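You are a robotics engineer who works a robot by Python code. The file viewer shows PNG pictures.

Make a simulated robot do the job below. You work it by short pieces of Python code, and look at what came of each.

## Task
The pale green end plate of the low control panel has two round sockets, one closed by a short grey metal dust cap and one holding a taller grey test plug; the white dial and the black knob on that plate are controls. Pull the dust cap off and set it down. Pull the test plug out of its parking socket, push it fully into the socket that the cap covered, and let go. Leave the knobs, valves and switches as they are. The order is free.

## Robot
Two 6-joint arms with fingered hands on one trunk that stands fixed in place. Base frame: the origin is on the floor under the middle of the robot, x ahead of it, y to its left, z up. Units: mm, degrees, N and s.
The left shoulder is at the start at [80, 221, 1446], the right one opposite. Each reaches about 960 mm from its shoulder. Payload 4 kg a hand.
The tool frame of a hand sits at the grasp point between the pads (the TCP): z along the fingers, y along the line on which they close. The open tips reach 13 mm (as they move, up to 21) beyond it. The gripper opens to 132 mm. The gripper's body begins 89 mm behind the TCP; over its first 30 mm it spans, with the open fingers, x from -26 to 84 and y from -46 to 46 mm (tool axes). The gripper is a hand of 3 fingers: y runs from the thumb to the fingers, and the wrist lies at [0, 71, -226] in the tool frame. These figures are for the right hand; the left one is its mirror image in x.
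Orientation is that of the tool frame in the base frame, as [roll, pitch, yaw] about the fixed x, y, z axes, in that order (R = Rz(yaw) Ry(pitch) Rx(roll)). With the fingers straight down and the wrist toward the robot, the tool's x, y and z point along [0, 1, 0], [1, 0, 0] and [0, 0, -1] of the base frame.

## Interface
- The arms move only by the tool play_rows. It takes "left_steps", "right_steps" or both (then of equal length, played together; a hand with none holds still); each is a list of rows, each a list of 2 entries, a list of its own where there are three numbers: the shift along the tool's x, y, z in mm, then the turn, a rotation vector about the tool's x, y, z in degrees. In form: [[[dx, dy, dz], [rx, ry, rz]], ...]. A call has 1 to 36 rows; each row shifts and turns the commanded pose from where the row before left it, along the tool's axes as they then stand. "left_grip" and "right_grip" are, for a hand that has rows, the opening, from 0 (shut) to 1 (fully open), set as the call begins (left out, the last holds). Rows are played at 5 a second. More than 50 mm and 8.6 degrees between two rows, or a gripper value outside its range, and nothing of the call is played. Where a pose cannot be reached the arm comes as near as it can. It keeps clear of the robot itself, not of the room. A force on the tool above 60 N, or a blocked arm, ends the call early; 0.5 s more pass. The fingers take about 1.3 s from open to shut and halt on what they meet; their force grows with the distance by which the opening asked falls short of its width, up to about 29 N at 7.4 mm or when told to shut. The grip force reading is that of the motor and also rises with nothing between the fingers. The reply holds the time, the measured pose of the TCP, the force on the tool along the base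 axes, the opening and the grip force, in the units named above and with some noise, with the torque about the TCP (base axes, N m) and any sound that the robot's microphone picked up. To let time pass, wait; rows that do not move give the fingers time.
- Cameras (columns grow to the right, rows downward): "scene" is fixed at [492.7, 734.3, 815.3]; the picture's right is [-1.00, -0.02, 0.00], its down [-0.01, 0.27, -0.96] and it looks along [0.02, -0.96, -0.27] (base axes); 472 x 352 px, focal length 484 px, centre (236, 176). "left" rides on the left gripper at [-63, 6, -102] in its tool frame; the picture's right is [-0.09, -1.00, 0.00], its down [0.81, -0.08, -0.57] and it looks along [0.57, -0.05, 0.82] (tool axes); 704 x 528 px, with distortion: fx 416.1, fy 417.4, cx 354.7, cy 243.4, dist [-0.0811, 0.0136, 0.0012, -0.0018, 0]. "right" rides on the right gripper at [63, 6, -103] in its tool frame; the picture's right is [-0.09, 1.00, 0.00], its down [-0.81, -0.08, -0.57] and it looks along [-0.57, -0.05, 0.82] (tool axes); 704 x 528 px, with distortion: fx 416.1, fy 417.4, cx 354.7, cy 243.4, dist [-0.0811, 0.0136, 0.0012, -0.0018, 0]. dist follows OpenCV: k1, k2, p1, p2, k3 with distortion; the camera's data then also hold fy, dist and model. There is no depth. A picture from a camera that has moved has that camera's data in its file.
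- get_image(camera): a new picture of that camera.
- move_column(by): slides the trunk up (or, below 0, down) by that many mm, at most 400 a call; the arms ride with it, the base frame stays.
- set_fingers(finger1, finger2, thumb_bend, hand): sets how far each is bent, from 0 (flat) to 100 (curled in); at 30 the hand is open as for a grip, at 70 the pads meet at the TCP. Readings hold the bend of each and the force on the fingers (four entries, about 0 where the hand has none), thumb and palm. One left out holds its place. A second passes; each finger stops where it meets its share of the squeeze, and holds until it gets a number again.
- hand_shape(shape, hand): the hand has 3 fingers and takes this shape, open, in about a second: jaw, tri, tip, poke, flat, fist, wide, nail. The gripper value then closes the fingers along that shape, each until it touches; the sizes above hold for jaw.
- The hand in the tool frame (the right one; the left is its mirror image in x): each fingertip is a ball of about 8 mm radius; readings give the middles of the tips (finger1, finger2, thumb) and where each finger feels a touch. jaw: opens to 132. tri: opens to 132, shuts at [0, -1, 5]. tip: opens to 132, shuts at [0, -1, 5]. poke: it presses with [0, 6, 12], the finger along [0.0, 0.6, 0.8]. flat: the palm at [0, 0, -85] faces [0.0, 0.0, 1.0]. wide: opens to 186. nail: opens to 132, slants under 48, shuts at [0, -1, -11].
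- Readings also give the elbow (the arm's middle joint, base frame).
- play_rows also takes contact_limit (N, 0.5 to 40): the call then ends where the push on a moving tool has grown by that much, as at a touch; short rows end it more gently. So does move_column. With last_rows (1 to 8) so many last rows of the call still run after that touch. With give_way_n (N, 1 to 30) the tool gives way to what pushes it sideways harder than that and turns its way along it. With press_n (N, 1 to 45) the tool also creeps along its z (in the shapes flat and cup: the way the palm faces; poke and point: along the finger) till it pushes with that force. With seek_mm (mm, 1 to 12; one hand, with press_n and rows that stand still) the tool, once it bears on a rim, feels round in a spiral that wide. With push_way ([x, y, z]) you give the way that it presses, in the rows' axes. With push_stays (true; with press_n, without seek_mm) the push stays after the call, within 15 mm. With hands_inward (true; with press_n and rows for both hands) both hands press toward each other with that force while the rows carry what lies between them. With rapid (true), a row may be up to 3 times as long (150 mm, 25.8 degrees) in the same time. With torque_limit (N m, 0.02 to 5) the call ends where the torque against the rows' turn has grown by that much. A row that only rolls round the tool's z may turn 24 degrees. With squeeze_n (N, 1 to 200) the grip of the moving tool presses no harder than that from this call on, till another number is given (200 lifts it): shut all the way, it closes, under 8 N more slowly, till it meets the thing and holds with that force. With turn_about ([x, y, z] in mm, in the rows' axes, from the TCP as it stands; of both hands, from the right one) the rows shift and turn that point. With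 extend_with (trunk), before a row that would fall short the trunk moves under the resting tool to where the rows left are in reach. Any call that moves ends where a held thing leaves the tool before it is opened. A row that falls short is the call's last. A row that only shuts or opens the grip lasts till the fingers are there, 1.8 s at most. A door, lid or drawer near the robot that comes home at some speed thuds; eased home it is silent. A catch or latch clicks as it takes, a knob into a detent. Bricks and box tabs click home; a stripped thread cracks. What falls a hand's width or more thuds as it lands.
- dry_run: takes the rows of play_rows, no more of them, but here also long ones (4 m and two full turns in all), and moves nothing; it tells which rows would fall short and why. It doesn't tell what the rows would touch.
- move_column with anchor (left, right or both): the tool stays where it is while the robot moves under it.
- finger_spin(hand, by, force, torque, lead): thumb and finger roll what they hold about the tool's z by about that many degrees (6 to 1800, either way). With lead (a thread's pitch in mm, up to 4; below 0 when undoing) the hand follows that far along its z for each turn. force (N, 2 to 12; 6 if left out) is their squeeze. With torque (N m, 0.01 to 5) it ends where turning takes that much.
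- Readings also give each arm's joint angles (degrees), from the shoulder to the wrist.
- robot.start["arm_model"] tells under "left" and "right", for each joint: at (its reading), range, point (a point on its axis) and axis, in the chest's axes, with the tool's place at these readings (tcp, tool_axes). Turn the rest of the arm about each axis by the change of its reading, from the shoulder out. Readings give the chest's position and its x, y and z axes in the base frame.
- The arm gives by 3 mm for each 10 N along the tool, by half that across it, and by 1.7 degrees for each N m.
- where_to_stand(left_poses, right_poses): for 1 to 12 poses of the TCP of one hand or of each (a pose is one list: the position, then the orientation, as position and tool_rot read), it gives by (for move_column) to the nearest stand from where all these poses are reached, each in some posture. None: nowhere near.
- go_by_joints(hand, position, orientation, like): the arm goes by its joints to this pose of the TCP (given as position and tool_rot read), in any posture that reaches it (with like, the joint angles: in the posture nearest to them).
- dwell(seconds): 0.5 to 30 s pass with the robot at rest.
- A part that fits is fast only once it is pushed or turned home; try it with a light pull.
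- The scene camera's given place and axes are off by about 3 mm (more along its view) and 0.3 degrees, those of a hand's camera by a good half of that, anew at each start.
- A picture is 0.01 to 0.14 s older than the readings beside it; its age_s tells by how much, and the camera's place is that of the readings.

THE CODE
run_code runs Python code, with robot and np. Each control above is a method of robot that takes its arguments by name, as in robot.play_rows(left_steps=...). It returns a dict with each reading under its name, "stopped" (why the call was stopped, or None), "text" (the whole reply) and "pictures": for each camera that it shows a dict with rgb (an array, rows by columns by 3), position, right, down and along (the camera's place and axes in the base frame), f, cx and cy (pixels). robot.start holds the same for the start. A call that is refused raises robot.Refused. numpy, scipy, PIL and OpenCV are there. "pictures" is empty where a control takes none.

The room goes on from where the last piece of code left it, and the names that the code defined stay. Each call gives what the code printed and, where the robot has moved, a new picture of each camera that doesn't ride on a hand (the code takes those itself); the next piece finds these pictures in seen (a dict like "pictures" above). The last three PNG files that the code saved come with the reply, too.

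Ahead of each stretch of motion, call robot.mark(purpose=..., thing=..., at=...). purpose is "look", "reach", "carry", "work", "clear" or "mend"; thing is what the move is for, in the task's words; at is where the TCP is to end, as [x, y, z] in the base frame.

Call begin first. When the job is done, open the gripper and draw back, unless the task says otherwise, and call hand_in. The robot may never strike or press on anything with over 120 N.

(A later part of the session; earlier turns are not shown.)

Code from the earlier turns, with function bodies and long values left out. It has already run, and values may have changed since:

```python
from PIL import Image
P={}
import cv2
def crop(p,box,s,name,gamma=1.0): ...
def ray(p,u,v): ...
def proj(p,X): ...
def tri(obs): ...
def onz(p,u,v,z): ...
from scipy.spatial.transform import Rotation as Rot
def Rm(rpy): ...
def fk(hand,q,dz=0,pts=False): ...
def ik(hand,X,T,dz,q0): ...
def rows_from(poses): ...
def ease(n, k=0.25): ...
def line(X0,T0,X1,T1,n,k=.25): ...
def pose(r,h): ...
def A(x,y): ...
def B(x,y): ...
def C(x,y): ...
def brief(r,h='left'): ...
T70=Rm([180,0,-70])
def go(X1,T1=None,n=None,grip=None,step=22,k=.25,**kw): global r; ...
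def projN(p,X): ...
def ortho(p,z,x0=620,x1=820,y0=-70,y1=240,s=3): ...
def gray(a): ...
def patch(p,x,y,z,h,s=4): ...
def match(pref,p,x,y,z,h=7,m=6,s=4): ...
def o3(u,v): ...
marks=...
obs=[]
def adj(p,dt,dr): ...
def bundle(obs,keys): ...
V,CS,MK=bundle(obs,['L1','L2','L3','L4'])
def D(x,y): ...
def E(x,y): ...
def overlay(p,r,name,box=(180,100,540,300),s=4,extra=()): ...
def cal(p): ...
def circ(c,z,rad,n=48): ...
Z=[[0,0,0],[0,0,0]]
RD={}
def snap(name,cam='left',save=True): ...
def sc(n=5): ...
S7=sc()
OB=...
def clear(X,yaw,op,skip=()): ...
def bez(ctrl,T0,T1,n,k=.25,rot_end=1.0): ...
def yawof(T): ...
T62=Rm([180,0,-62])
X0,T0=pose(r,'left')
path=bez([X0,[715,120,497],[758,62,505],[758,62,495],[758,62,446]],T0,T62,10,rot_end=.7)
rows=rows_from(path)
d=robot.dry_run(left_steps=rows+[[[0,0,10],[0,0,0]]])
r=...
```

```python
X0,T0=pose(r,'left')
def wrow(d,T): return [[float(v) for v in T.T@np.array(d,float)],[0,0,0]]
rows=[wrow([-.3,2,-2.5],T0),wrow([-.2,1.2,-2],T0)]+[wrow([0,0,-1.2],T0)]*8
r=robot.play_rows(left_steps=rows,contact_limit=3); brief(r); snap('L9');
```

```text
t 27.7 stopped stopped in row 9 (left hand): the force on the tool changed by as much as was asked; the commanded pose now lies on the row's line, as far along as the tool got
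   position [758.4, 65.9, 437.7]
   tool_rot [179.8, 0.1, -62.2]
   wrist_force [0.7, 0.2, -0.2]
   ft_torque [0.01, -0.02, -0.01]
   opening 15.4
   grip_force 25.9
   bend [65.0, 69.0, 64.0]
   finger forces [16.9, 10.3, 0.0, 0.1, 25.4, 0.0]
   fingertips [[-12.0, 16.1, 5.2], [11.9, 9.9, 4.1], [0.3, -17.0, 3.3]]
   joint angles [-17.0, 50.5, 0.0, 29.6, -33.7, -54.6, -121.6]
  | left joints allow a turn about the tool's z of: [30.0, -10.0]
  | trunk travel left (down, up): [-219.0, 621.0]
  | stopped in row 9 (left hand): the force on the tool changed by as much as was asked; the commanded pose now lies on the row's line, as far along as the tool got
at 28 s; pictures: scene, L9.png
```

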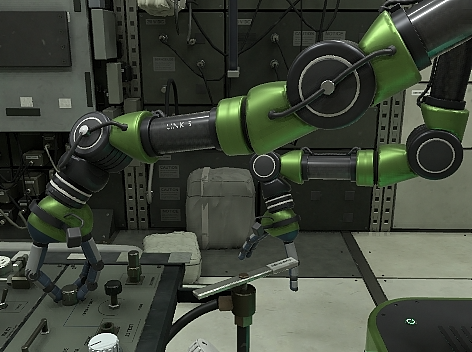

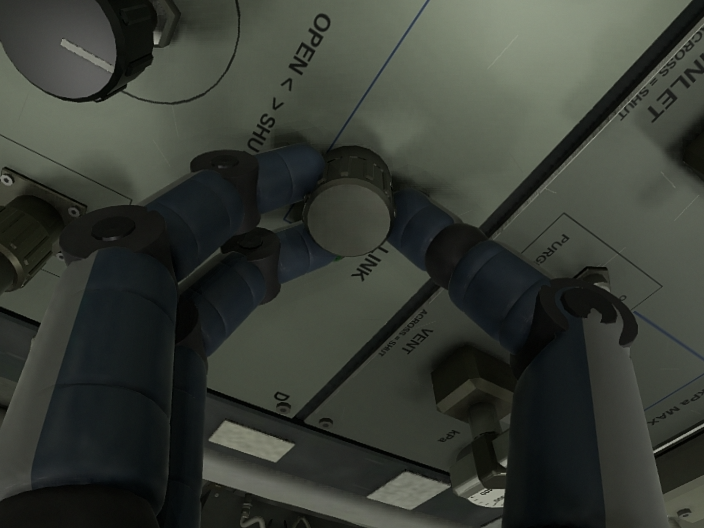

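```python
robot.mark(purpose='clear',thing='dust cap',at=[758,66,480])
r=robot.play_rows(left_steps=[Z],left_grip=0.28); brief(r); snap('L10',save=False)
X0,T0=pose(r,'left')
path=bez([X0,X0+[0,0,55],X0+[0,0,80],[715,30,525],[673,0,512]],T0,T70,10,rot_end=1)
for X,T in path:
    c=clear(X,yawof(T),37); n=min(c,key=c.get); print(X,n,round(c[n],1))
rows=rows_from(path); d=robot.dry_run(left_steps=rows); print(d['text'])
Image.fromarray(P['L10']['rgb']).save('a.png')
```

```text
t 28.8 stopped None
   position [758.5, 65.9, 437.8]
   tool_rot [179.9, 0.0, -62.2]
   wrist_force [0.0, 0.5, -0.1]
   ft_torque [0.05, 0.02, 0.02]
   opening 38.4
   grip_force 0.1
   bend [59.0, 59.0, 58.0]
   finger forces [0.0, 0.1, 0.0, 0.0, 0.0, 0.0]
   fingertips [[-12.0, 27.2, 5.1], [11.8, 25.4, 5.4], [0.1, -27.6, 3.7]]
   joint angles [-17.0, 50.5, 0.0, 29.7, -33.7, -54.6, -121.6]
  | left joints allow a turn about the tool's z of: [30.0, -10.0]
  | trunk travel left (down, up): [-219.0, 621.0]
[758.5  65.9 437.8] knob 8.0
[758.5  65.9 444.9] knob 9.3
[758.3  65.7 460.1] knob 14.2
[756.5  64.3 480.2] knob 22.9
[750.3  59.3 498.6] knob 32.1
[738.   49.4 510.9] knob 41.1
[722.7  37.4 516.4] plug 34.3
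[706.8  25.  517.6] plug 29.7
[690.7  12.9 516.2] plug 28.2
[678.6   4.  513.6] plug 27.1
[673.   0. 512.] plug 28.1
every row is in reach
left fingertips at the last pose, as now bent (base frame): [[643.0, 2.0, 507.0], [652.0, -20.0, 507.0], [699.0, 10.0, 508.0]]
at 29 s; pictures: scene, a.png
```

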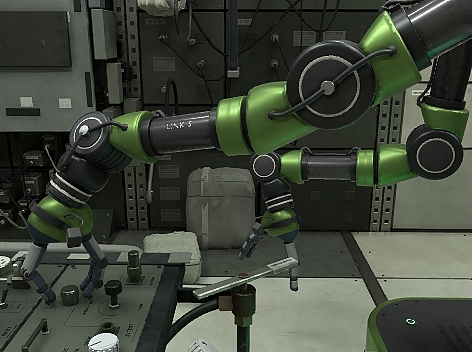

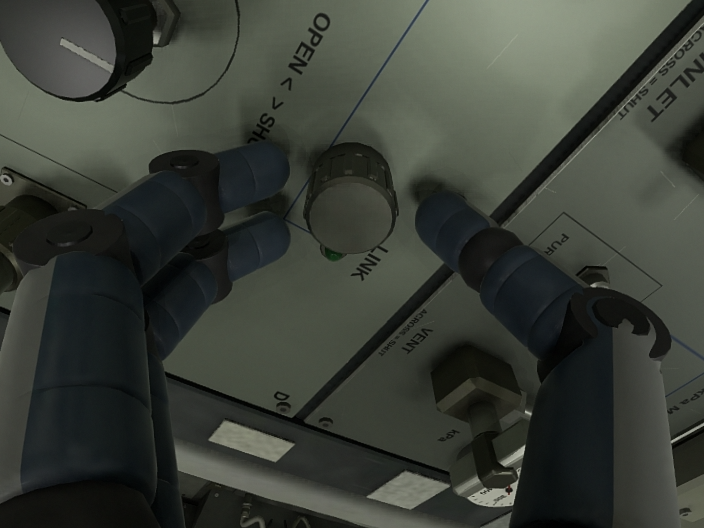

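```python
path=bez([X0,X0+[0,0,50],X0+[0,0,70],[705,22,520],[673,0,500]],T0,T70,10,rot_end=1)
print(min(min(clear(X,yawof(T),38).values()) for X,T in path[2:]))
robot.mark(purpose='reach',thing='test plug',at=[673,-1,446])
r=robot.play_rows(left_steps=rows_from(path)); brief(r); p=snap('L11')
crop(p,(270,50,430,250),5,'b.png',.6)
```

```text
13.628212759101698
t 31.3 stopped None
   position [672.9, 1.2, 499.8]
   tool_rot [179.7, -0.3, -69.8]
   wrist_force [-1.1, 0.7, -0.3]
   ft_torque [0.0, 0.01, 0.01]
   opening 38.7
   grip_force 0.0
   bend [59.0, 59.0, 58.0]
   finger forces [0.0, 0.0, 0.0, 0.0, 0.0, 0.1]
   fingertips [[-12.0, 27.2, 5.1], [11.8, 25.4, 5.4], [0.1, -27.6, 3.7]]
   joint angles [-25.0, 33.6, 0.0, 70.7, -27.8, -75.5, -134.7]
  | left joints allow a turn about the tool's z of: [30.0, -90.0]
  | trunk travel left (down, up): [-219.0, 621.0]
at 31 s; pictures: scene, L11.png, b.png
```

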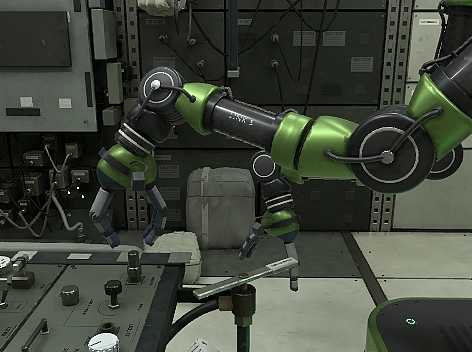

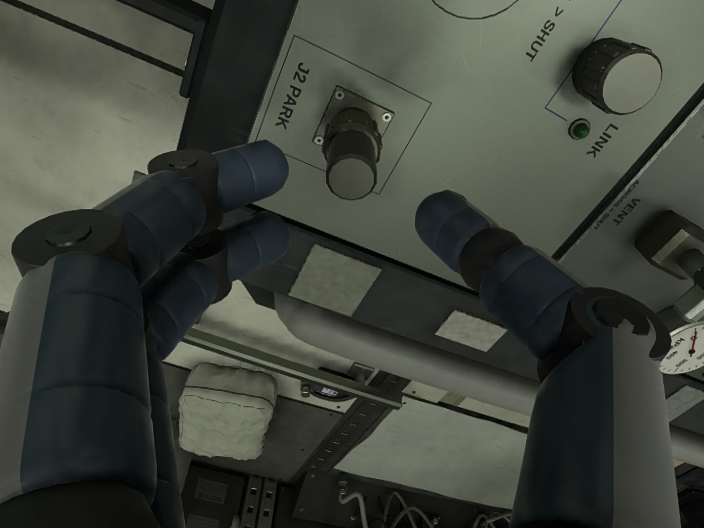

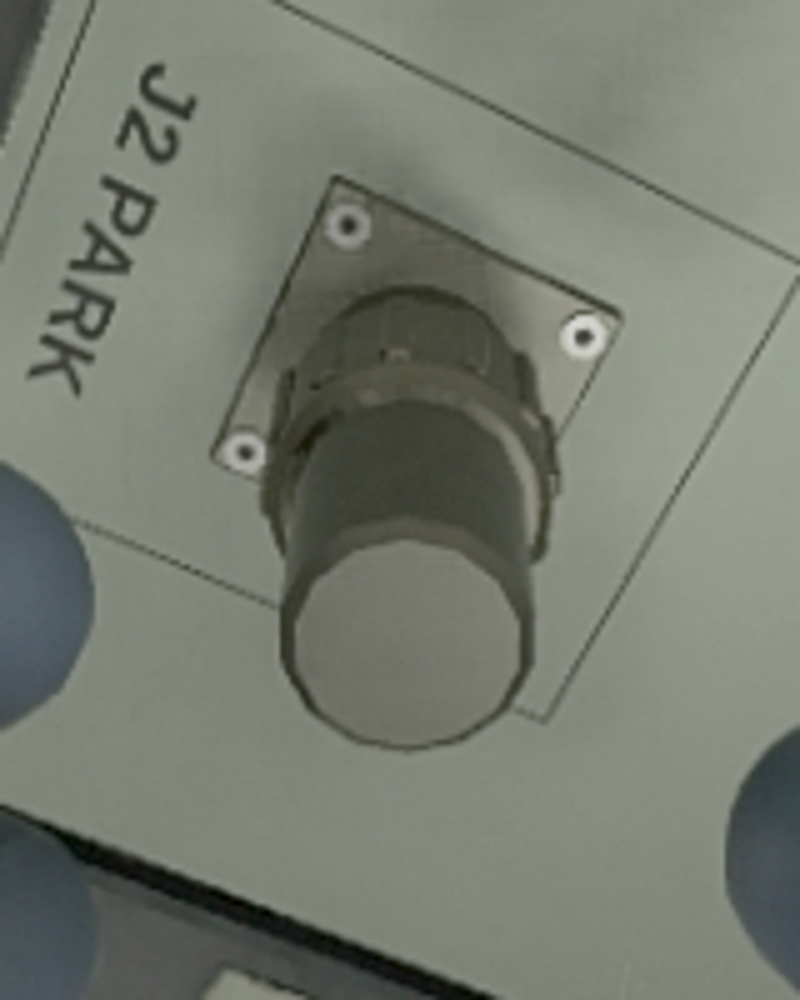

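```python
def F(x,y): return (270+x/5-.5,50+y/5-.5)
def G(x,y): return (180+x/4-.5,70+y/4-.5)
def H(x,y): return (280+x/5-.5,70+y/5-.5)
keys=['L1','L2','L3','L4','L5','L7','L8','L10','L11']
marks.update({k:tuple(v) for k,v in MK.items()})
obs2=[o for o in obs]
for k in keys[4:]:
    got=[]
    for n,(x,y) in MK.items():
        uv=projN(cal(P[k]),[x,y,V[0]])[0]
        if not(20<uv[0]<684 and 15<uv[1]<500): continue
        m=match(CS['L3'],cal(P[k]),x,y,V[0],m=4)
        if m and m[1]>.8: obs2.append((n,k,projN(cal(P[k]),m[0])[0])); got.append((n,np.round(m[0][:2]-[x,y],1).tolist()))
    print(k,got)
V2,CS2,MK2=bundle(obs2,keys)
s1=[tri([(CS2['L4'],*D(*a)),(CS2['L5'],*G(*b))]+([(CS2['L7'],*H(*c))] if c else [])) for a,b,c in [((384,357),(612,270),(269,159)),((660,488),(873,387),(530,282)),((265,626),(499,507),None)]]
s2=[tri([(CS2['L4'],*E(*a)),(CS2['L11'],*F(*b))]) for a,b in [((410,231),(348,225)),((651,311),(583,336)),((345,386),(244,452))]]
for s in s1+s2: print(s)
print('J1',(s1[1][0]+s1[2][0])/2,'J2',(s2[1][0]+s2[2][0])/2)
print('plug top',tri([(CS2['L1'],*B(359,652)[1:]),(CS2['L4'],*E(368,812)),(CS2['L11'],*F(407,643)),(CS2['scene'],*C(748,95)[1:])]))
```

```text
L5 [('CODE', [-0.1, 1.1]), ('DATA', [-0.2, 1.0]), ('LINK', [-0.3, 1.1]), ('MODE', [-0.2, 1.0]), ('MODE2', [-0.2, 1.0]), ('OPEN', [-0.2, 1.1]), ('arc', [-0.5, 1.0]), ('l2', [-0.3, 1.2]), ('testBR', [-0.2, 1.0])]
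L7 [('CODE', [0.8, 1.6]), ('DATA', [0.8, 1.4]), ('J1', [1.1, 1.7]), ('LINK', [0.2, 2.0]), ('MODE', [0.7, 1.4]), ('MODE2', [0.7, 1.4]), ('l2', [0.4, 2.2]), ('testTL', [1.5, 1.6])]
L8 []
L10 [('LINK', [0.2, 1.2])]
L11 [('LINK', [-0.7, 1.4]), ('PARK', [0.4, 1.7]), ('l2', [-0.4, 1.5]), ('parkTR', [-0.1, 1.7])]
z 420.26152595185266 cam [1.21, -0.16, 0.06, 0.11, 0.09, 0.05] scene [1.66, -0.54, 2.7, -0.18, 0.21, -0.0] sd [1.75, 1.69, 1.59, 1.68, 0.07, 0.08, 0.11] rms 0.4820826703505873
[[-0.07, 0.02, 0.02, 0.01, -0.04, 0.03], [-0.06, 0.02, 0.02, 0.0, -0.05, 0.03], [0.45, 0.12, 0.12, -0.03, 0.09, 0.02], [0.27, -0.88, -0.14, 0.15, 0.07, -0.02], [0.17, -0.1, 0.41, -0.01, 0.03, -0.0], [-0.76, 0.26, -0.32, -0.02, -0.06, -0.09], [0.0, -0.0, 0.0, -0.0, -0.0, 0.0], [-0.0, -0.14, 0.01, 0.03, -0.0, -0.0], [-0.15, 0.39, -0.09, -0.08, -0.02, 0.03]]
(array([667.3, 160.2, 423.2]), [array([-0.1, -0.2]), array([ 0.1, -0.1]), array([0.1, 0.3])])
(array([689.9, 160. , 422.6]), [array([-0.1, -0. ]), array([ 0.1, -0.1]), array([0. , 0.1])])
(array([667.2, 137.5, 423. ]), [array([-0.3, -0. ]), array([0.4, 0. ])])
(array([662.4,  10.1, 423.3]), [array([0.2, 0.1]), array([-0.2, -0.1])])
(array([684.7,  10.3, 423.7]), [array([0.1, 0. ]), array([-0.2, -0.1])])
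(array([662.3, -12.4, 422.9]), [array([0.2, 0.1]), array([-0.3, -0.2])])
J1 [678.6 148.8 422.8] J2 [673.5  -1.  423.3]
plug top (array([673.7,  -0.5, 472.6]), [array([0.3, 0.4]), array([-0.5,  0. ]), array([ 0. , -0.6]), array([0. , 0.1])])
at 31 s; pictures: none, as the robot has not moved
```

```python
def cal(p): return adj(p,V2[1:4],V2[4:7])
robot.mark(purpose='reach',thing='test plug',at=[673.2,0,446.5])
go([673.2,0.0,446.8],T70,n=6,k=.35)
p=snap('L12')
overlay(cal(p),r,'a.png',box=(200,100,520,380),extra=[circ((673.6,-.8),472.6,8),circ((673.6,-.8),449,11.5),circ((673.6,-.8),433,11.5)])
```

```text
t 32.8 stopped None
   position [674.2, -2.0, 446.1]
   tool_rot [-179.9, 0.1, -70.4]
   wrist_force [-0.2, 0.4, -0.2]
   ft_torque [0.03, -0.01, -0.02]
   opening 38.7
   grip_force 0.1
   bend [59.0, 59.0, 58.0]
   finger forces [0.0, 0.0, 0.0, 0.0, 0.1, 0.0]
   fingertips [[-12.0, 27.2, 5.1], [11.8, 25.4, 5.4], [0.1, -27.6, 3.7]]
   joint angles [-25.3, 33.1, 0.0, 62.6, -29.6, -67.7, -130.6]
  | left joints allow a turn about the tool's z of: [30.0, -60.0]
  | trunk travel left (down, up): [-219.0, 621.0]
at 33 s; pictures: scene, L12.png, a.png
```

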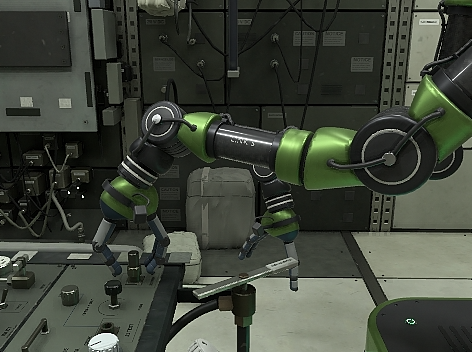

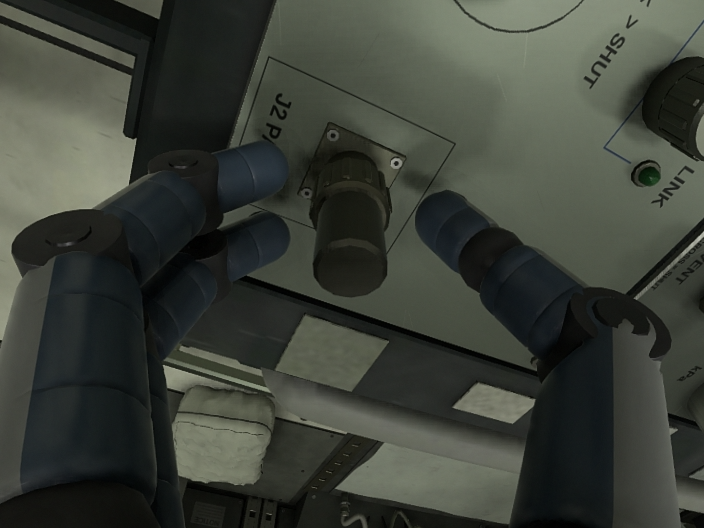

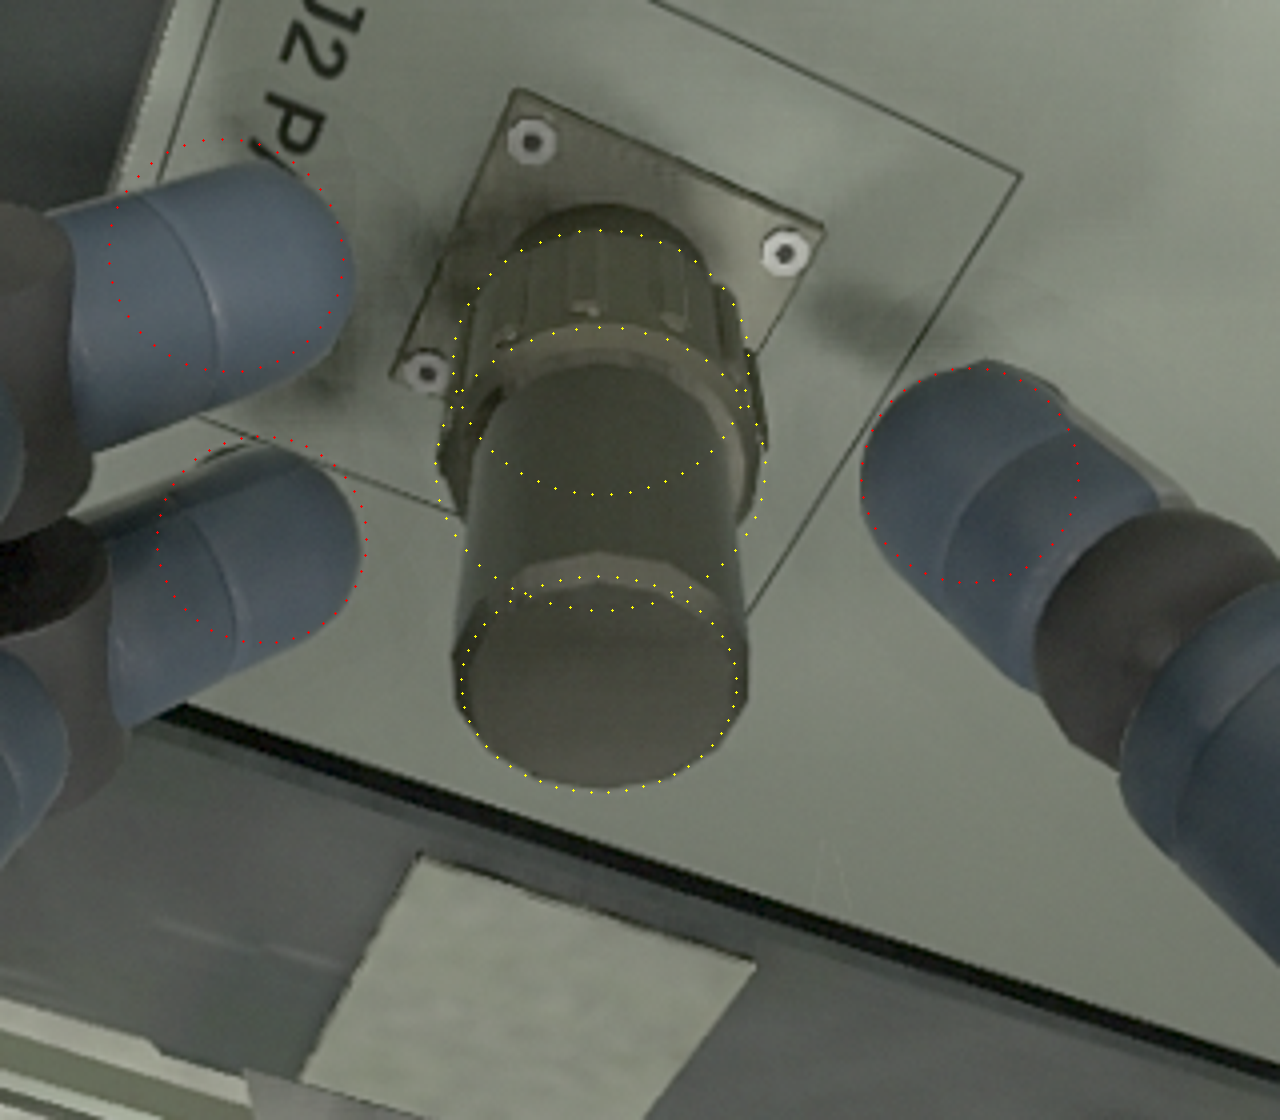

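```python
X0,T0=pose(r,'left')
r=robot.play_rows(left_steps=[wrow([-1.0,2.4,0.3],T0)]); brief(r)
X0,T0=pose(r,'left'); off=T0.T@(np.array([673.6,-.8,X0[2]])-X0); print('plug in tool',off)
if abs(off[0]-.7)<1.6:
    r=robot.play_rows(left_steps=[Z],left_grip=0.0); brief(r)
p=snap('L13')
```

```text
t 33.3 stopped None
   position [673.7, 0.6, 446.2]
   tool_rot [-179.9, 0.1, -70.4]
   wrist_force [0.1, 0.3, -0.7]
   ft_torque [0.02, -0.01, -0.02]
   opening 38.7
   grip_force 0.1
   bend [59.0, 59.0, 58.0]
   finger forces [0.0, 0.0, 0.0, 0.0, 0.0, 0.0]
   fingertips [[-12.0, 27.2, 5.1], [11.8, 25.4, 5.4], [0.1, -27.6, 3.7]]
   joint angles [-25.0, 32.7, 0.0, 63.3, -29.5, -67.8, -131.0]
  | left joints allow a turn about the tool's z of: [30.0, -70.0]
  | trunk travel left (down, up): [-219.0, 621.0]
plug in tool [ 1.3  0.6 -0. ]
t 34.9 stopped None
   position [673.7, 0.8, 445.8]
   tool_rot [-179.9, 0.1, -70.4]
   wrist_force [2.0, 0.7, -0.5]
   ft_torque [0.02, 0.04, 0.01]
   opening 16.5
   grip_force 15.8
   bend [67.0, 66.0, 65.0]
   finger forces [4.0, 4.8, 0.1, 0.0, 10.8, 0.0]
   fingertips [[-12.2, 13.2, 5.2], [12.3, 15.2, 3.9], [-0.6, -15.8, 2.6]]
   joint angles [-25.0, 32.7, 0.0, 63.3, -29.5, -67.8, -131.0]
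  | left joints allow a turn about the tool's z of: [30.0, -70.0]
  | trunk travel left (down, up): [-219.0, 621.0]
at 35 s; pictures: scene, L13.png
```

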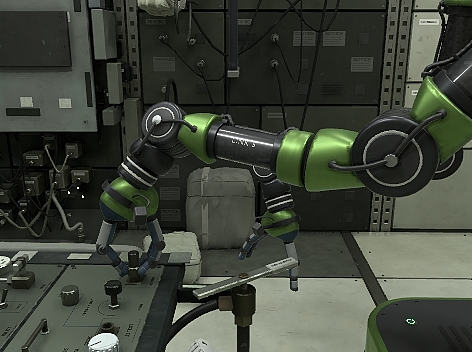

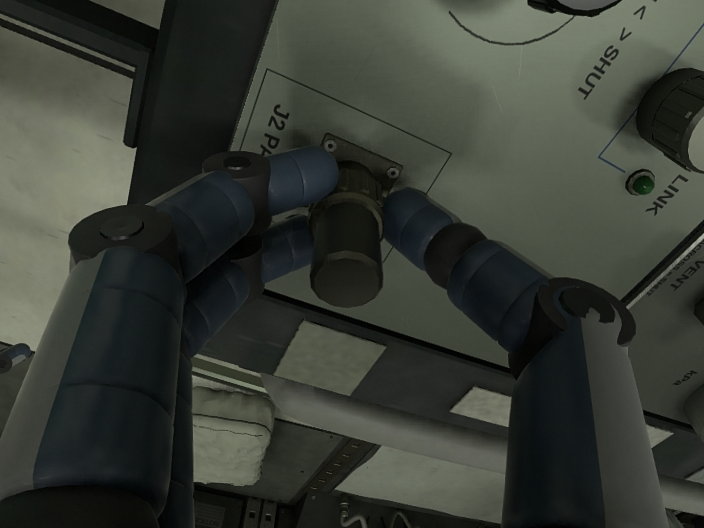

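```python
S13=sc(); R13=r
robot.mark(purpose='work',thing='test plug',at=[673.7,0.8,488])
r=robot.play_rows(left_steps=[[[0,0,-d],[0,0,0]] for d in (1.5,2,2.5,3,3,4,5,7,8,6)]); brief(r)
p=snap('L14'); S14=sc()
def cr(p,box,s,g=.65):
    im=Image.fromarray((255*(p['rgb']/255.)**g).astype(np.uint8)).crop(box); return np.array(im.resize((im.width*s,im.height*s),Image.BICUBIC))
Image.fromarray(np.hstack([cr(S13,(105,220,165,292),12),cr(S14,(105,220,165,292),12)])).save('a.png')
Image.fromarray(np.hstack([cr(P['L13'],(280,90,430,320),4),cr(P['L14'],(280,90,430,320),4)])).save('b.png')
```

```text
t 37.4 stopped None
   position [672.2, 2.4, 488.1]
   tool_rot [-179.9, 0.1, -70.3]
   wrist_force [0.1, -1.2, -0.2]
   ft_torque [-0.01, 0.0, 0.01]
   opening 16.3
   grip_force 28.7
   bend [68.0, 66.0, 65.0]
   finger forces [14.0, 16.7, 0.0, 0.1, 27.8, 0.0]
   fingertips [[-11.0, 12.3, 4.1], [12.0, 15.0, 4.4], [0.1, -13.9, 1.9]]
   joint angles [-24.9, 32.8, 0.0, 70.0, -28.3, -73.7, -134.6]
  | left joints allow a turn about the tool's z of: [30.0, -80.0]
  | trunk travel left (down, up): [-219.0, 621.0]
  | heard: pop
at 37 s; pictures: scene, L14.png, a.png, b.png
```

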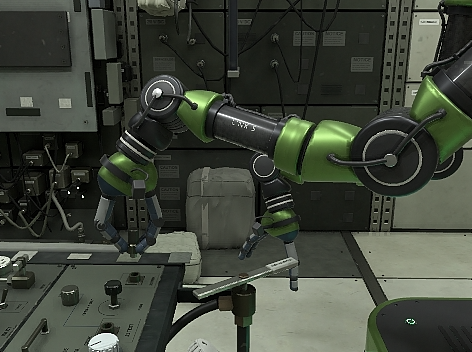

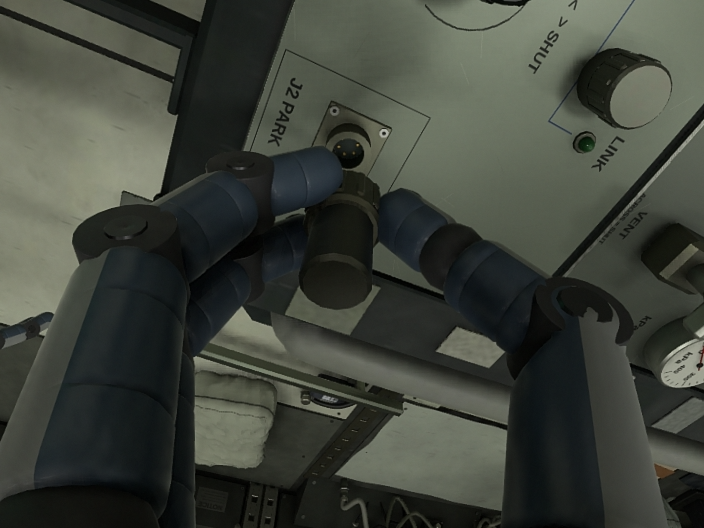

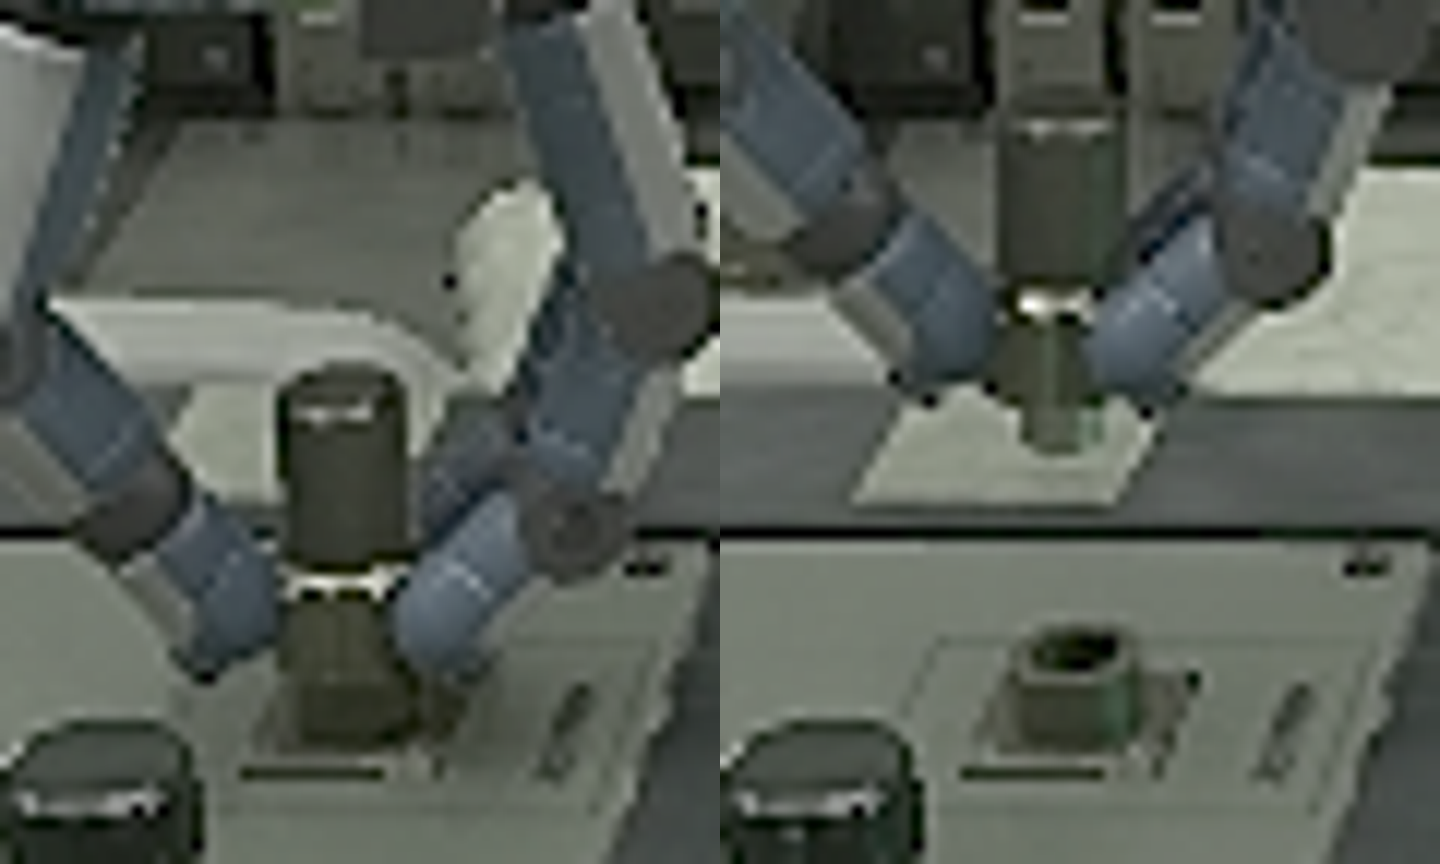

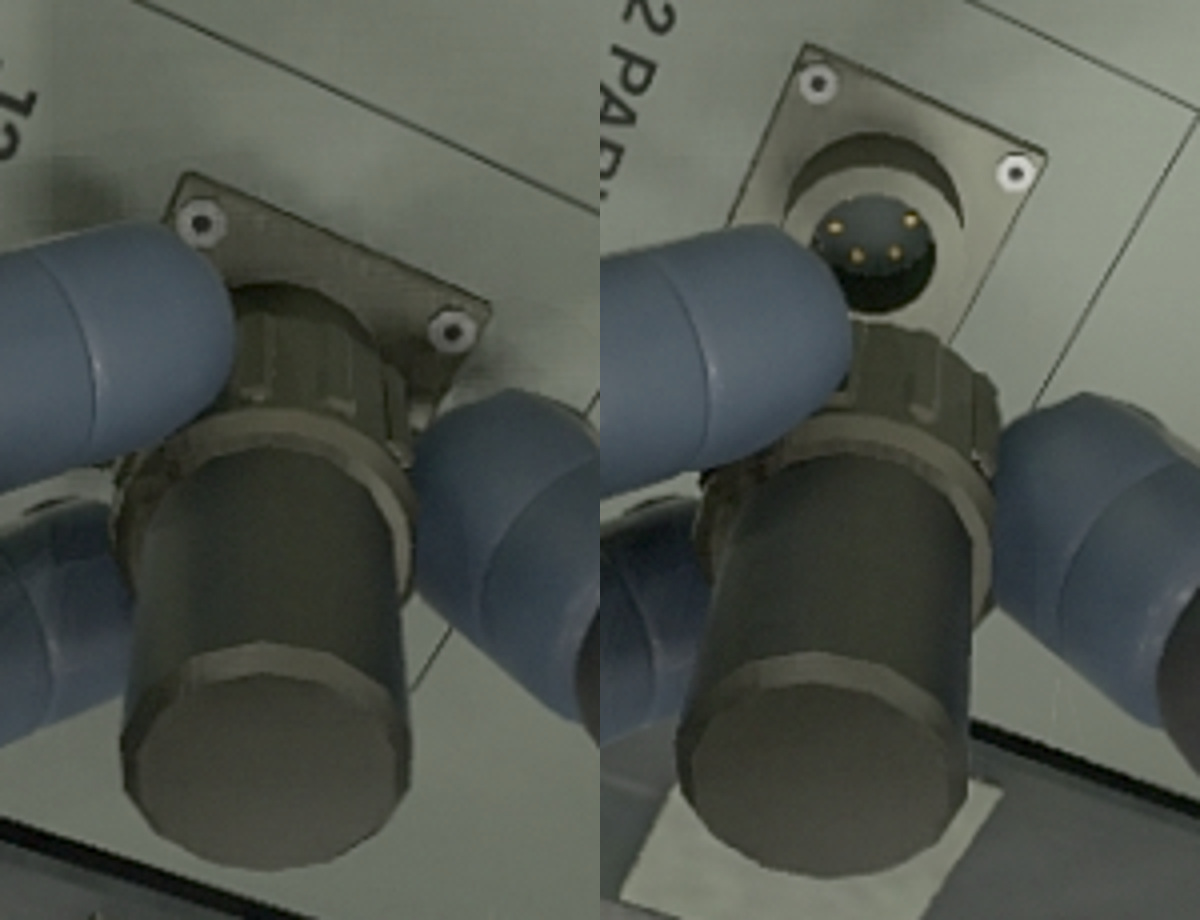

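```python
from scipy.ndimage import map_coordinates, gaussian_filter
CAMP=np.array([-63,6,-102.])
def camT(p,T):  # calibrated camera expressed in the tool frame (nominal mount)
    q=dict(p); rt=np.array([-0.0936,-0.9956,0]); al=np.array([0.5732,-0.0537,0.8177]); dn=np.cross(al,rt)
    q.update(position=CAMP,right=rt,down=dn,along=al); return cal(q)
def avg(name,n=4):
    ps=[robot.get_image(camera='left')['pictures']['left'] for i in range(n)]
    q=dict(ps[0]); q['rgb']=np.mean([x['rgb'] for x in ps],0).round().astype(np.uint8); P[name]=q; return q
avg('L14a')
CT=camT(P['L13'],None)
X13,T13=pose(R13,'left')
print('mount check',T13.T@(P['L13']['position']-X13),np.round(T13.T@P['L13']['along'],3).tolist(),np.round(CT['along'],3).tolist())
def ring3(v,h,rad,a):
    # plug pose v=(x,y,z of ring top in the tool, lean x, lean y); h = height over the ring top
    ax=np.array([v[3],v[4],1.]); ax/=np.linalg.norm(ax); e1=np.cross([0,1,0],ax); e1/=np.linalg.norm(e1); e2=np.cross(ax,e1)
    return v[:3]-h*ax+rad*(np.outer(np.cos(a),e1)+np.outer(np.sin(a),e2))
def drawplug(p,v,box=(290,150,410,320),s=7):
    im=cr(p,box,s,.5).copy()
    for h,rad in ((23.6,7.6),(22.4,8.6),(0,10.2),(-1.2,11.3),(0,8.6),(-16,11)):
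        for u,w in projN(CT,ring3(np.array(v,float),h,rad,np.linspace(0,2*np.pi,40))): cv2.circle(im,(int((u+.5-box[0])*s),int((w+.5-box[1])*s)),1,(255,255,0),-1)
    return im
v13=np.r_[T13.T@(np.array([673.6,-.8,449])-X13),(T13.T@[0,0,-1])[:2]]; print(np.round(v13,3).tolist())
v14=v13+[.65,1.25,0,0,-.057]
Image.fromarray(np.hstack([drawplug(P['L13'],v13),drawplug(P['L14a'],v14)])).save('a.png')
```

```text
mount check [ -63.4    5.7 -102.1] [0.573, -0.057, 0.818] [0.572, -0.055, 0.819]
[1.468, 0.625, -3.204, 0.002, 0.002]
at 37 s; pictures: a.png
```

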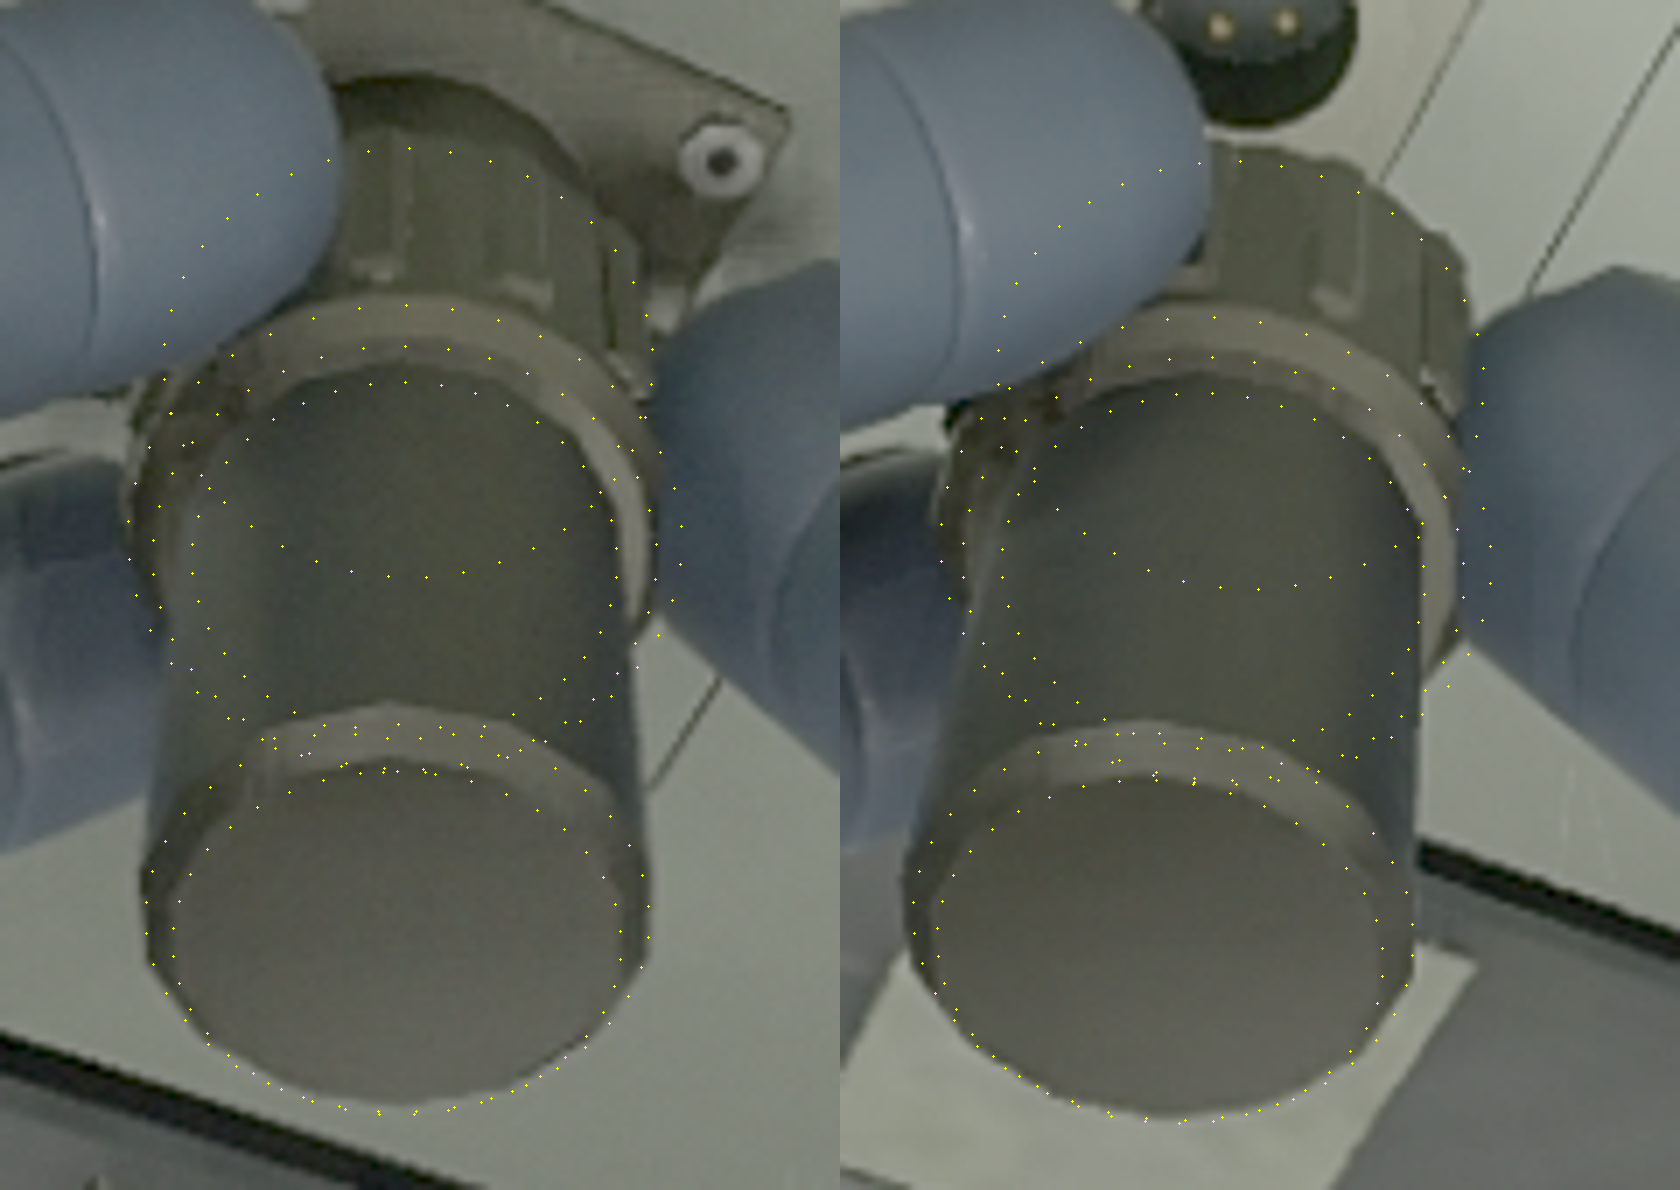

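```python
vp=np.array([1.75,2.1,-3.2]); ax=np.array([0.002,-.055,1]); ax/=np.linalg.norm(ax)
Ra=Rot.align_vectors([ax],[[0,0,1]])[0].as_matrix()
TI=Rm([180,0,-70.3])@Ra.T; print(TI@ax)
J1=np.array([678.6,148.8,449.])
def tcp_for(h): return J1+[0,0,h]-TI@vp
X0,T0=pose(r,'left'); Xh=tcp_for(17); print(Xh)
path=bez([X0,X0+[0,25,25],[677,100,515],[Xh[0],Xh[1],525],Xh+[0,0,45],Xh],T0,TI,12,k=.3,rot_end=.7)
for X,T in path:
    tip=X+T@(vp+25*ax); c=clear(X,yawof(T),15,skip=('plug','J1')); n=min(c,key=c.get)
    print(X,'tip',tip,'knob gap',round(np.hypot(max(0,np.hypot(tip[0]-686,tip[1]-81)-15-7),max(0,tip[2]-461)),1),n,round(c[n],1))
rows=rows_from(path); d=robot.dry_run(left_steps=rows); print(d['text'])
if 'every row is in reach' in d['text']:
    robot.mark(purpose='carry',thing='test plug',at=[round(float(v),1) for v in tcp_for(0)])
    r=robot.play_rows(left_steps=rows); brief(r); p=avg('L15'); S15=sc()
    Image.fromarray(np.hstack([cr(S15,(75,275,140,350),12),cv2.resize(cr(p,(270,80,430,320),4),(600,900))])).save('b.png')
    Image.fromarray(drawplug(p,v14)).save('a.png')
```

```text
[-0. -0. -1.]
[679.8 151.1 462.7]
[672.2   2.4 488.1] tip [672.1   0.5 466.3] knob gap 59.9 knob 51.8
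[672.2   6.9 491.9] tip [672.1   5.  470.1] knob gap 56.0 knob 49.1
[672.5  16.9 497.6] tip [672.3  14.9 475.9] knob gap 47.8 knob 43.5
[673.2  33.  503.6] tip [672.9  31.  481.8] knob gap 36.3 knob 36.5
[674.2  52.7 508.5] tip [673.7  50.7 486.7] knob gap 27.9 knob 33.9
[675.3  72.8 511.8] tip [674.6  70.7 490.1] knob gap 29.1 knob 36.8
[676.5  93.  513.9] tip [675.6  90.8 492.1] knob gap 31.1 knob 39.2
[677.6 113.4 514.1] tip [676.6 111.1 492.4] knob gap 32.8 knob 40.5
[678.8 133.3 510.5] tip [677.6 131.  488.8] knob gap 40.0 knob 43.2
[679.6 147.6 496.9] tip [678.4 145.3 475.3] knob gap 45.1 knob 41.8
[679.8 150.8 480.1] tip [678.6 148.5 458.4] knob gap 45.9 dial 28.7
[679.8 151.1 468.6] tip [678.6 148.8 446.9] knob gap 46.2 dial 19.0
[679.8 151.1 462.7] tip [678.6 148.8 441. ] knob gap 46.2 dial 14.8
every row is in reach
left fingertips at the last pose, as now bent (base frame): [[664.0, 157.0, 460.0], [669.0, 134.0, 459.0], [692.0, 155.0, 461.0]]
t 40.2 stopped None
   position [680.8, 150.6, 463.8]
   tool_rot [177.0, 0.3, -70.3]
   wrist_force [-0.5, -0.1, -0.6]
   ft_torque [-0.01, 0.01, 0.0]
   opening 15.9
   grip_force 29.0
   bend [68.0, 66.0, 65.0]
   finger forces [13.6, 17.6, 0.0, 0.0, 27.2, 0.0]
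   fingertips [[-11.0, 12.3, 4.1], [12.0, 15.0, 4.4], [0.1, -13.9, 1.9]]
   joint angles [-9.6, 28.0, 0.0, 74.6, -18.5, -70.2, -149.6]
  | left joints allow a turn about the tool's z of: [20.0, -100.0]
  | trunk travel left (down, up): [-219.0, 621.0]
at 40 s; pictures: scene, b.png, a.png
```

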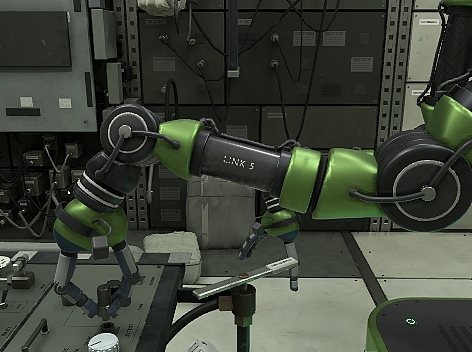

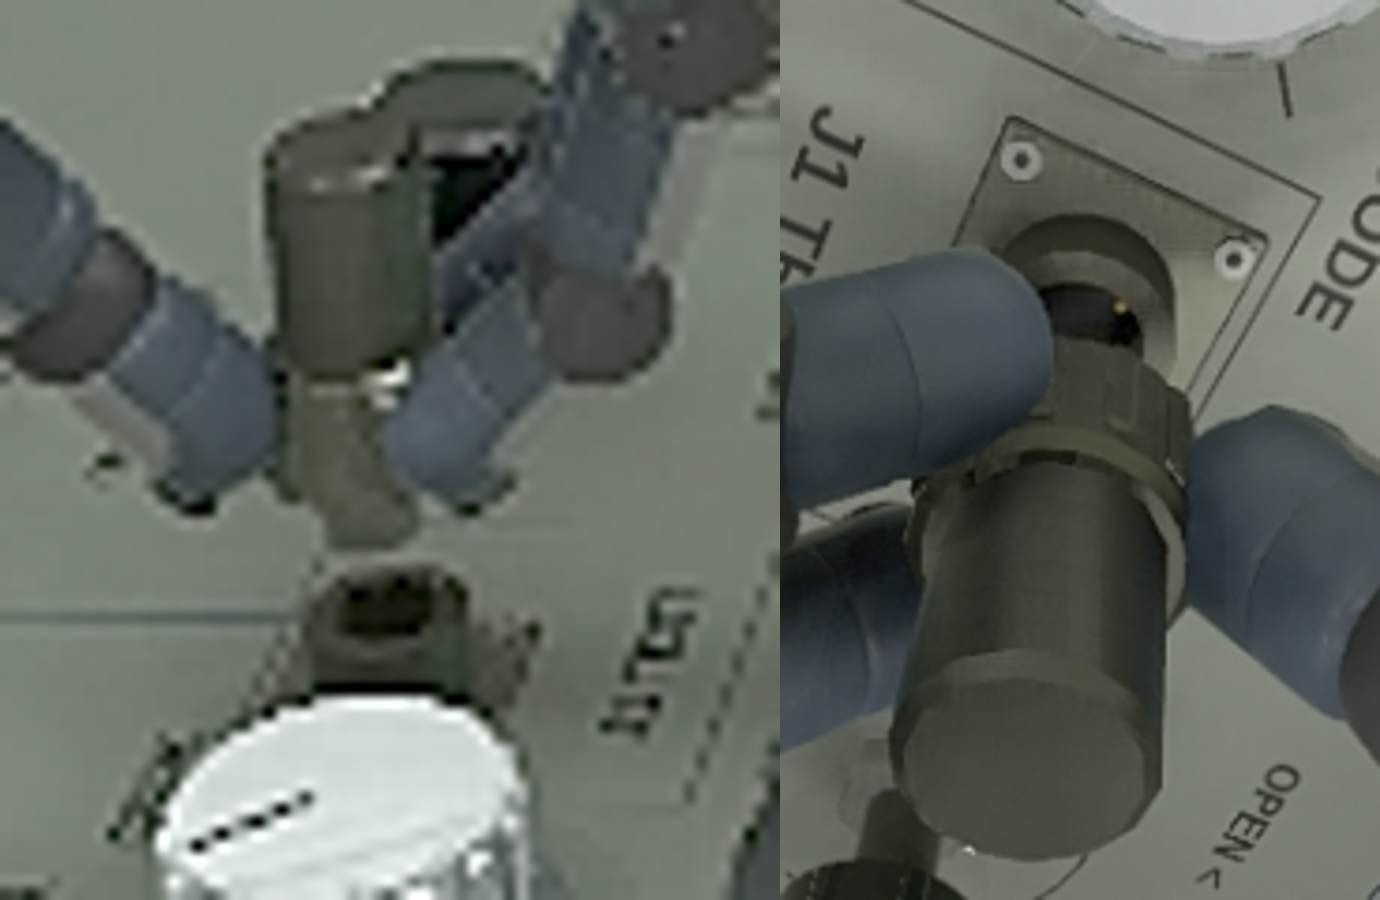

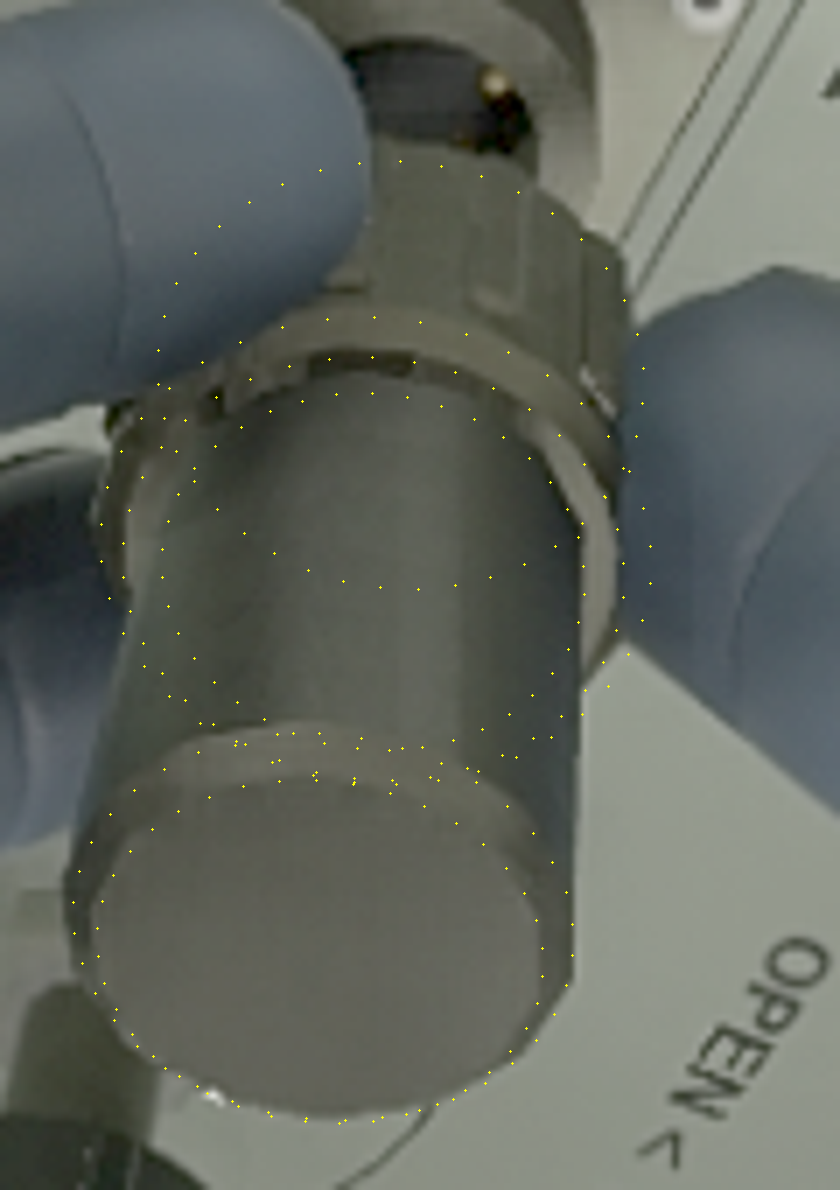

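```python
def blob(p,u,v,w=3):
    g=gaussian_filter(gray(p['rgb']),.8); u0,v0=int(round(u)),int(round(v))
    sub=g[v0-2:v0+3,u0-2:u0+3]; j,i=np.unravel_index(sub.argmin(),sub.shape); j+=v0-2; i+=u0-2
    return i+.5*(g[j,i-1]-g[j,i+1])/(g[j,i-1]-2*g[j,i]+g[j,i+1]), j+.5*(g[j-1,i]-g[j+1,i])/(g[j-1,i]-2*g[j,i]+g[j+1,i])
def sock_tool(p,rd,uvs):
    X,T=pose(rd,'left'); c=dict(CT); c['position']=X+T@CT['position']
    for k in ('right','down','along'): c[k]=T@CT[k]
    a,b=[onz(c,*blob(p,*uv),423.1) for uv in uvs]
    print('screws',np.round(a,2).tolist(),np.round(b,2).tolist(),'sep',round(np.linalg.norm(a-b),2))
    return (a+b)/2+[0,-11.28,0]
j2=sock_tool(P['L13'],R13,[(280+201/4-.5,90+223/4-.5),(280+452/4-.5,90+331/4-.5)])
v13b=T13.T@(np.r_[j2[:2],449]-X13); vp2=v13b+[.65,1.25,0]; print('J2',j2,'plug in tool',v13b,vp2)
j1=sock_tool(P['L15'],r,[(270+(1021-780)/3.75-.5,80+160/3.75-.5),(270+(1234-780)/3.75-.5,80+259/3.75-.5)])
X0,T0=pose(r,'left'); tip=X0+T0@(vp2+25*ax); print('J1',j1,'tip',tip,'axis',np.round(T0@ax,3).tolist(),'err',j1[:2]-tip[:2])
```

```text
screws [662.06, 10.46, 423.1] [684.45, 10.41, 423.1] sep 22.38
J2 [673.3  -0.8 423.1] plug in tool [ 1.4  1.  -3.2] [ 2.   2.2 -3.2]
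screws [667.07, 161.0, 423.1] [689.38, 161.1, 423.1] sep 22.31
J1 [678.2 149.8 423.1] tip [679.6 148.1 442.1] axis [0.001, 0.004, -1.0] err [-1.4  1.7]
at 40 s; pictures: none, as the robot has not moved
```

```python
robot.mark(purpose='work',thing='test plug',at=[679.4,152.2,445.7])
r=robot.play_rows(left_steps=[wrow([-1.0,1.2,-3],T0),wrow([-.4,.4,-3],T0)]); brief(r)
def check(name):
    p=avg(name); X,T=pose(r,'left'); c=dict(CT); c['position']=X+T@CT['position']
    for k in ('right','down','along'): c[k]=T@CT[k]
    uvs=projN(c,[[667.1,160.6,423.1],[689.6,160.6,423.1]])
    j=sock_tool(p,r,uvs); tip=X+T@(vp2+25*ax); print('J1',j,'tip',tip,'err',j[:2]-tip[:2])
    s=sc()
    Image.fromarray(np.hstack([cr(s,(75,275,140,350),12),cv2.resize(cr(p,(270,80,430,320),4),(600,900))])).save('b.png')
    return j[:2]-tip[:2]
err=check('L16')
```

```text
t 41.1 stopped None
   position [679.0, 152.6, 458.0]
   tool_rot [177.1, 0.3, -70.4]
   wrist_force [0.7, 0.2, 0.8]
   ft_torque [0.0, 0.02, 0.02]
   opening 15.8
   grip_force 28.5
   bend [68.0, 66.0, 65.0]
   finger forces [13.5, 17.4, 0.0, 0.0, 27.1, 0.1]
   fingertips [[-11.0, 12.3, 4.1], [12.0, 15.0, 4.4], [0.2, -13.4, 3.2]]
   joint angles [-9.4, 27.7, 0.0, 74.0, -18.5, -69.3, -149.5]
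  | left joints allow a turn about the tool's z of: [20.0, -100.0]
  | trunk travel left (down, up): [-219.0, 621.0]
screws [666.12, 161.27, 423.1] [688.57, 161.22, 423.1] sep 22.45
J1 [677.3 150.  423.1] tip [677.8 150.1 436.3] err [-0.5 -0.1]
at 41 s; pictures: scene, b.png
```

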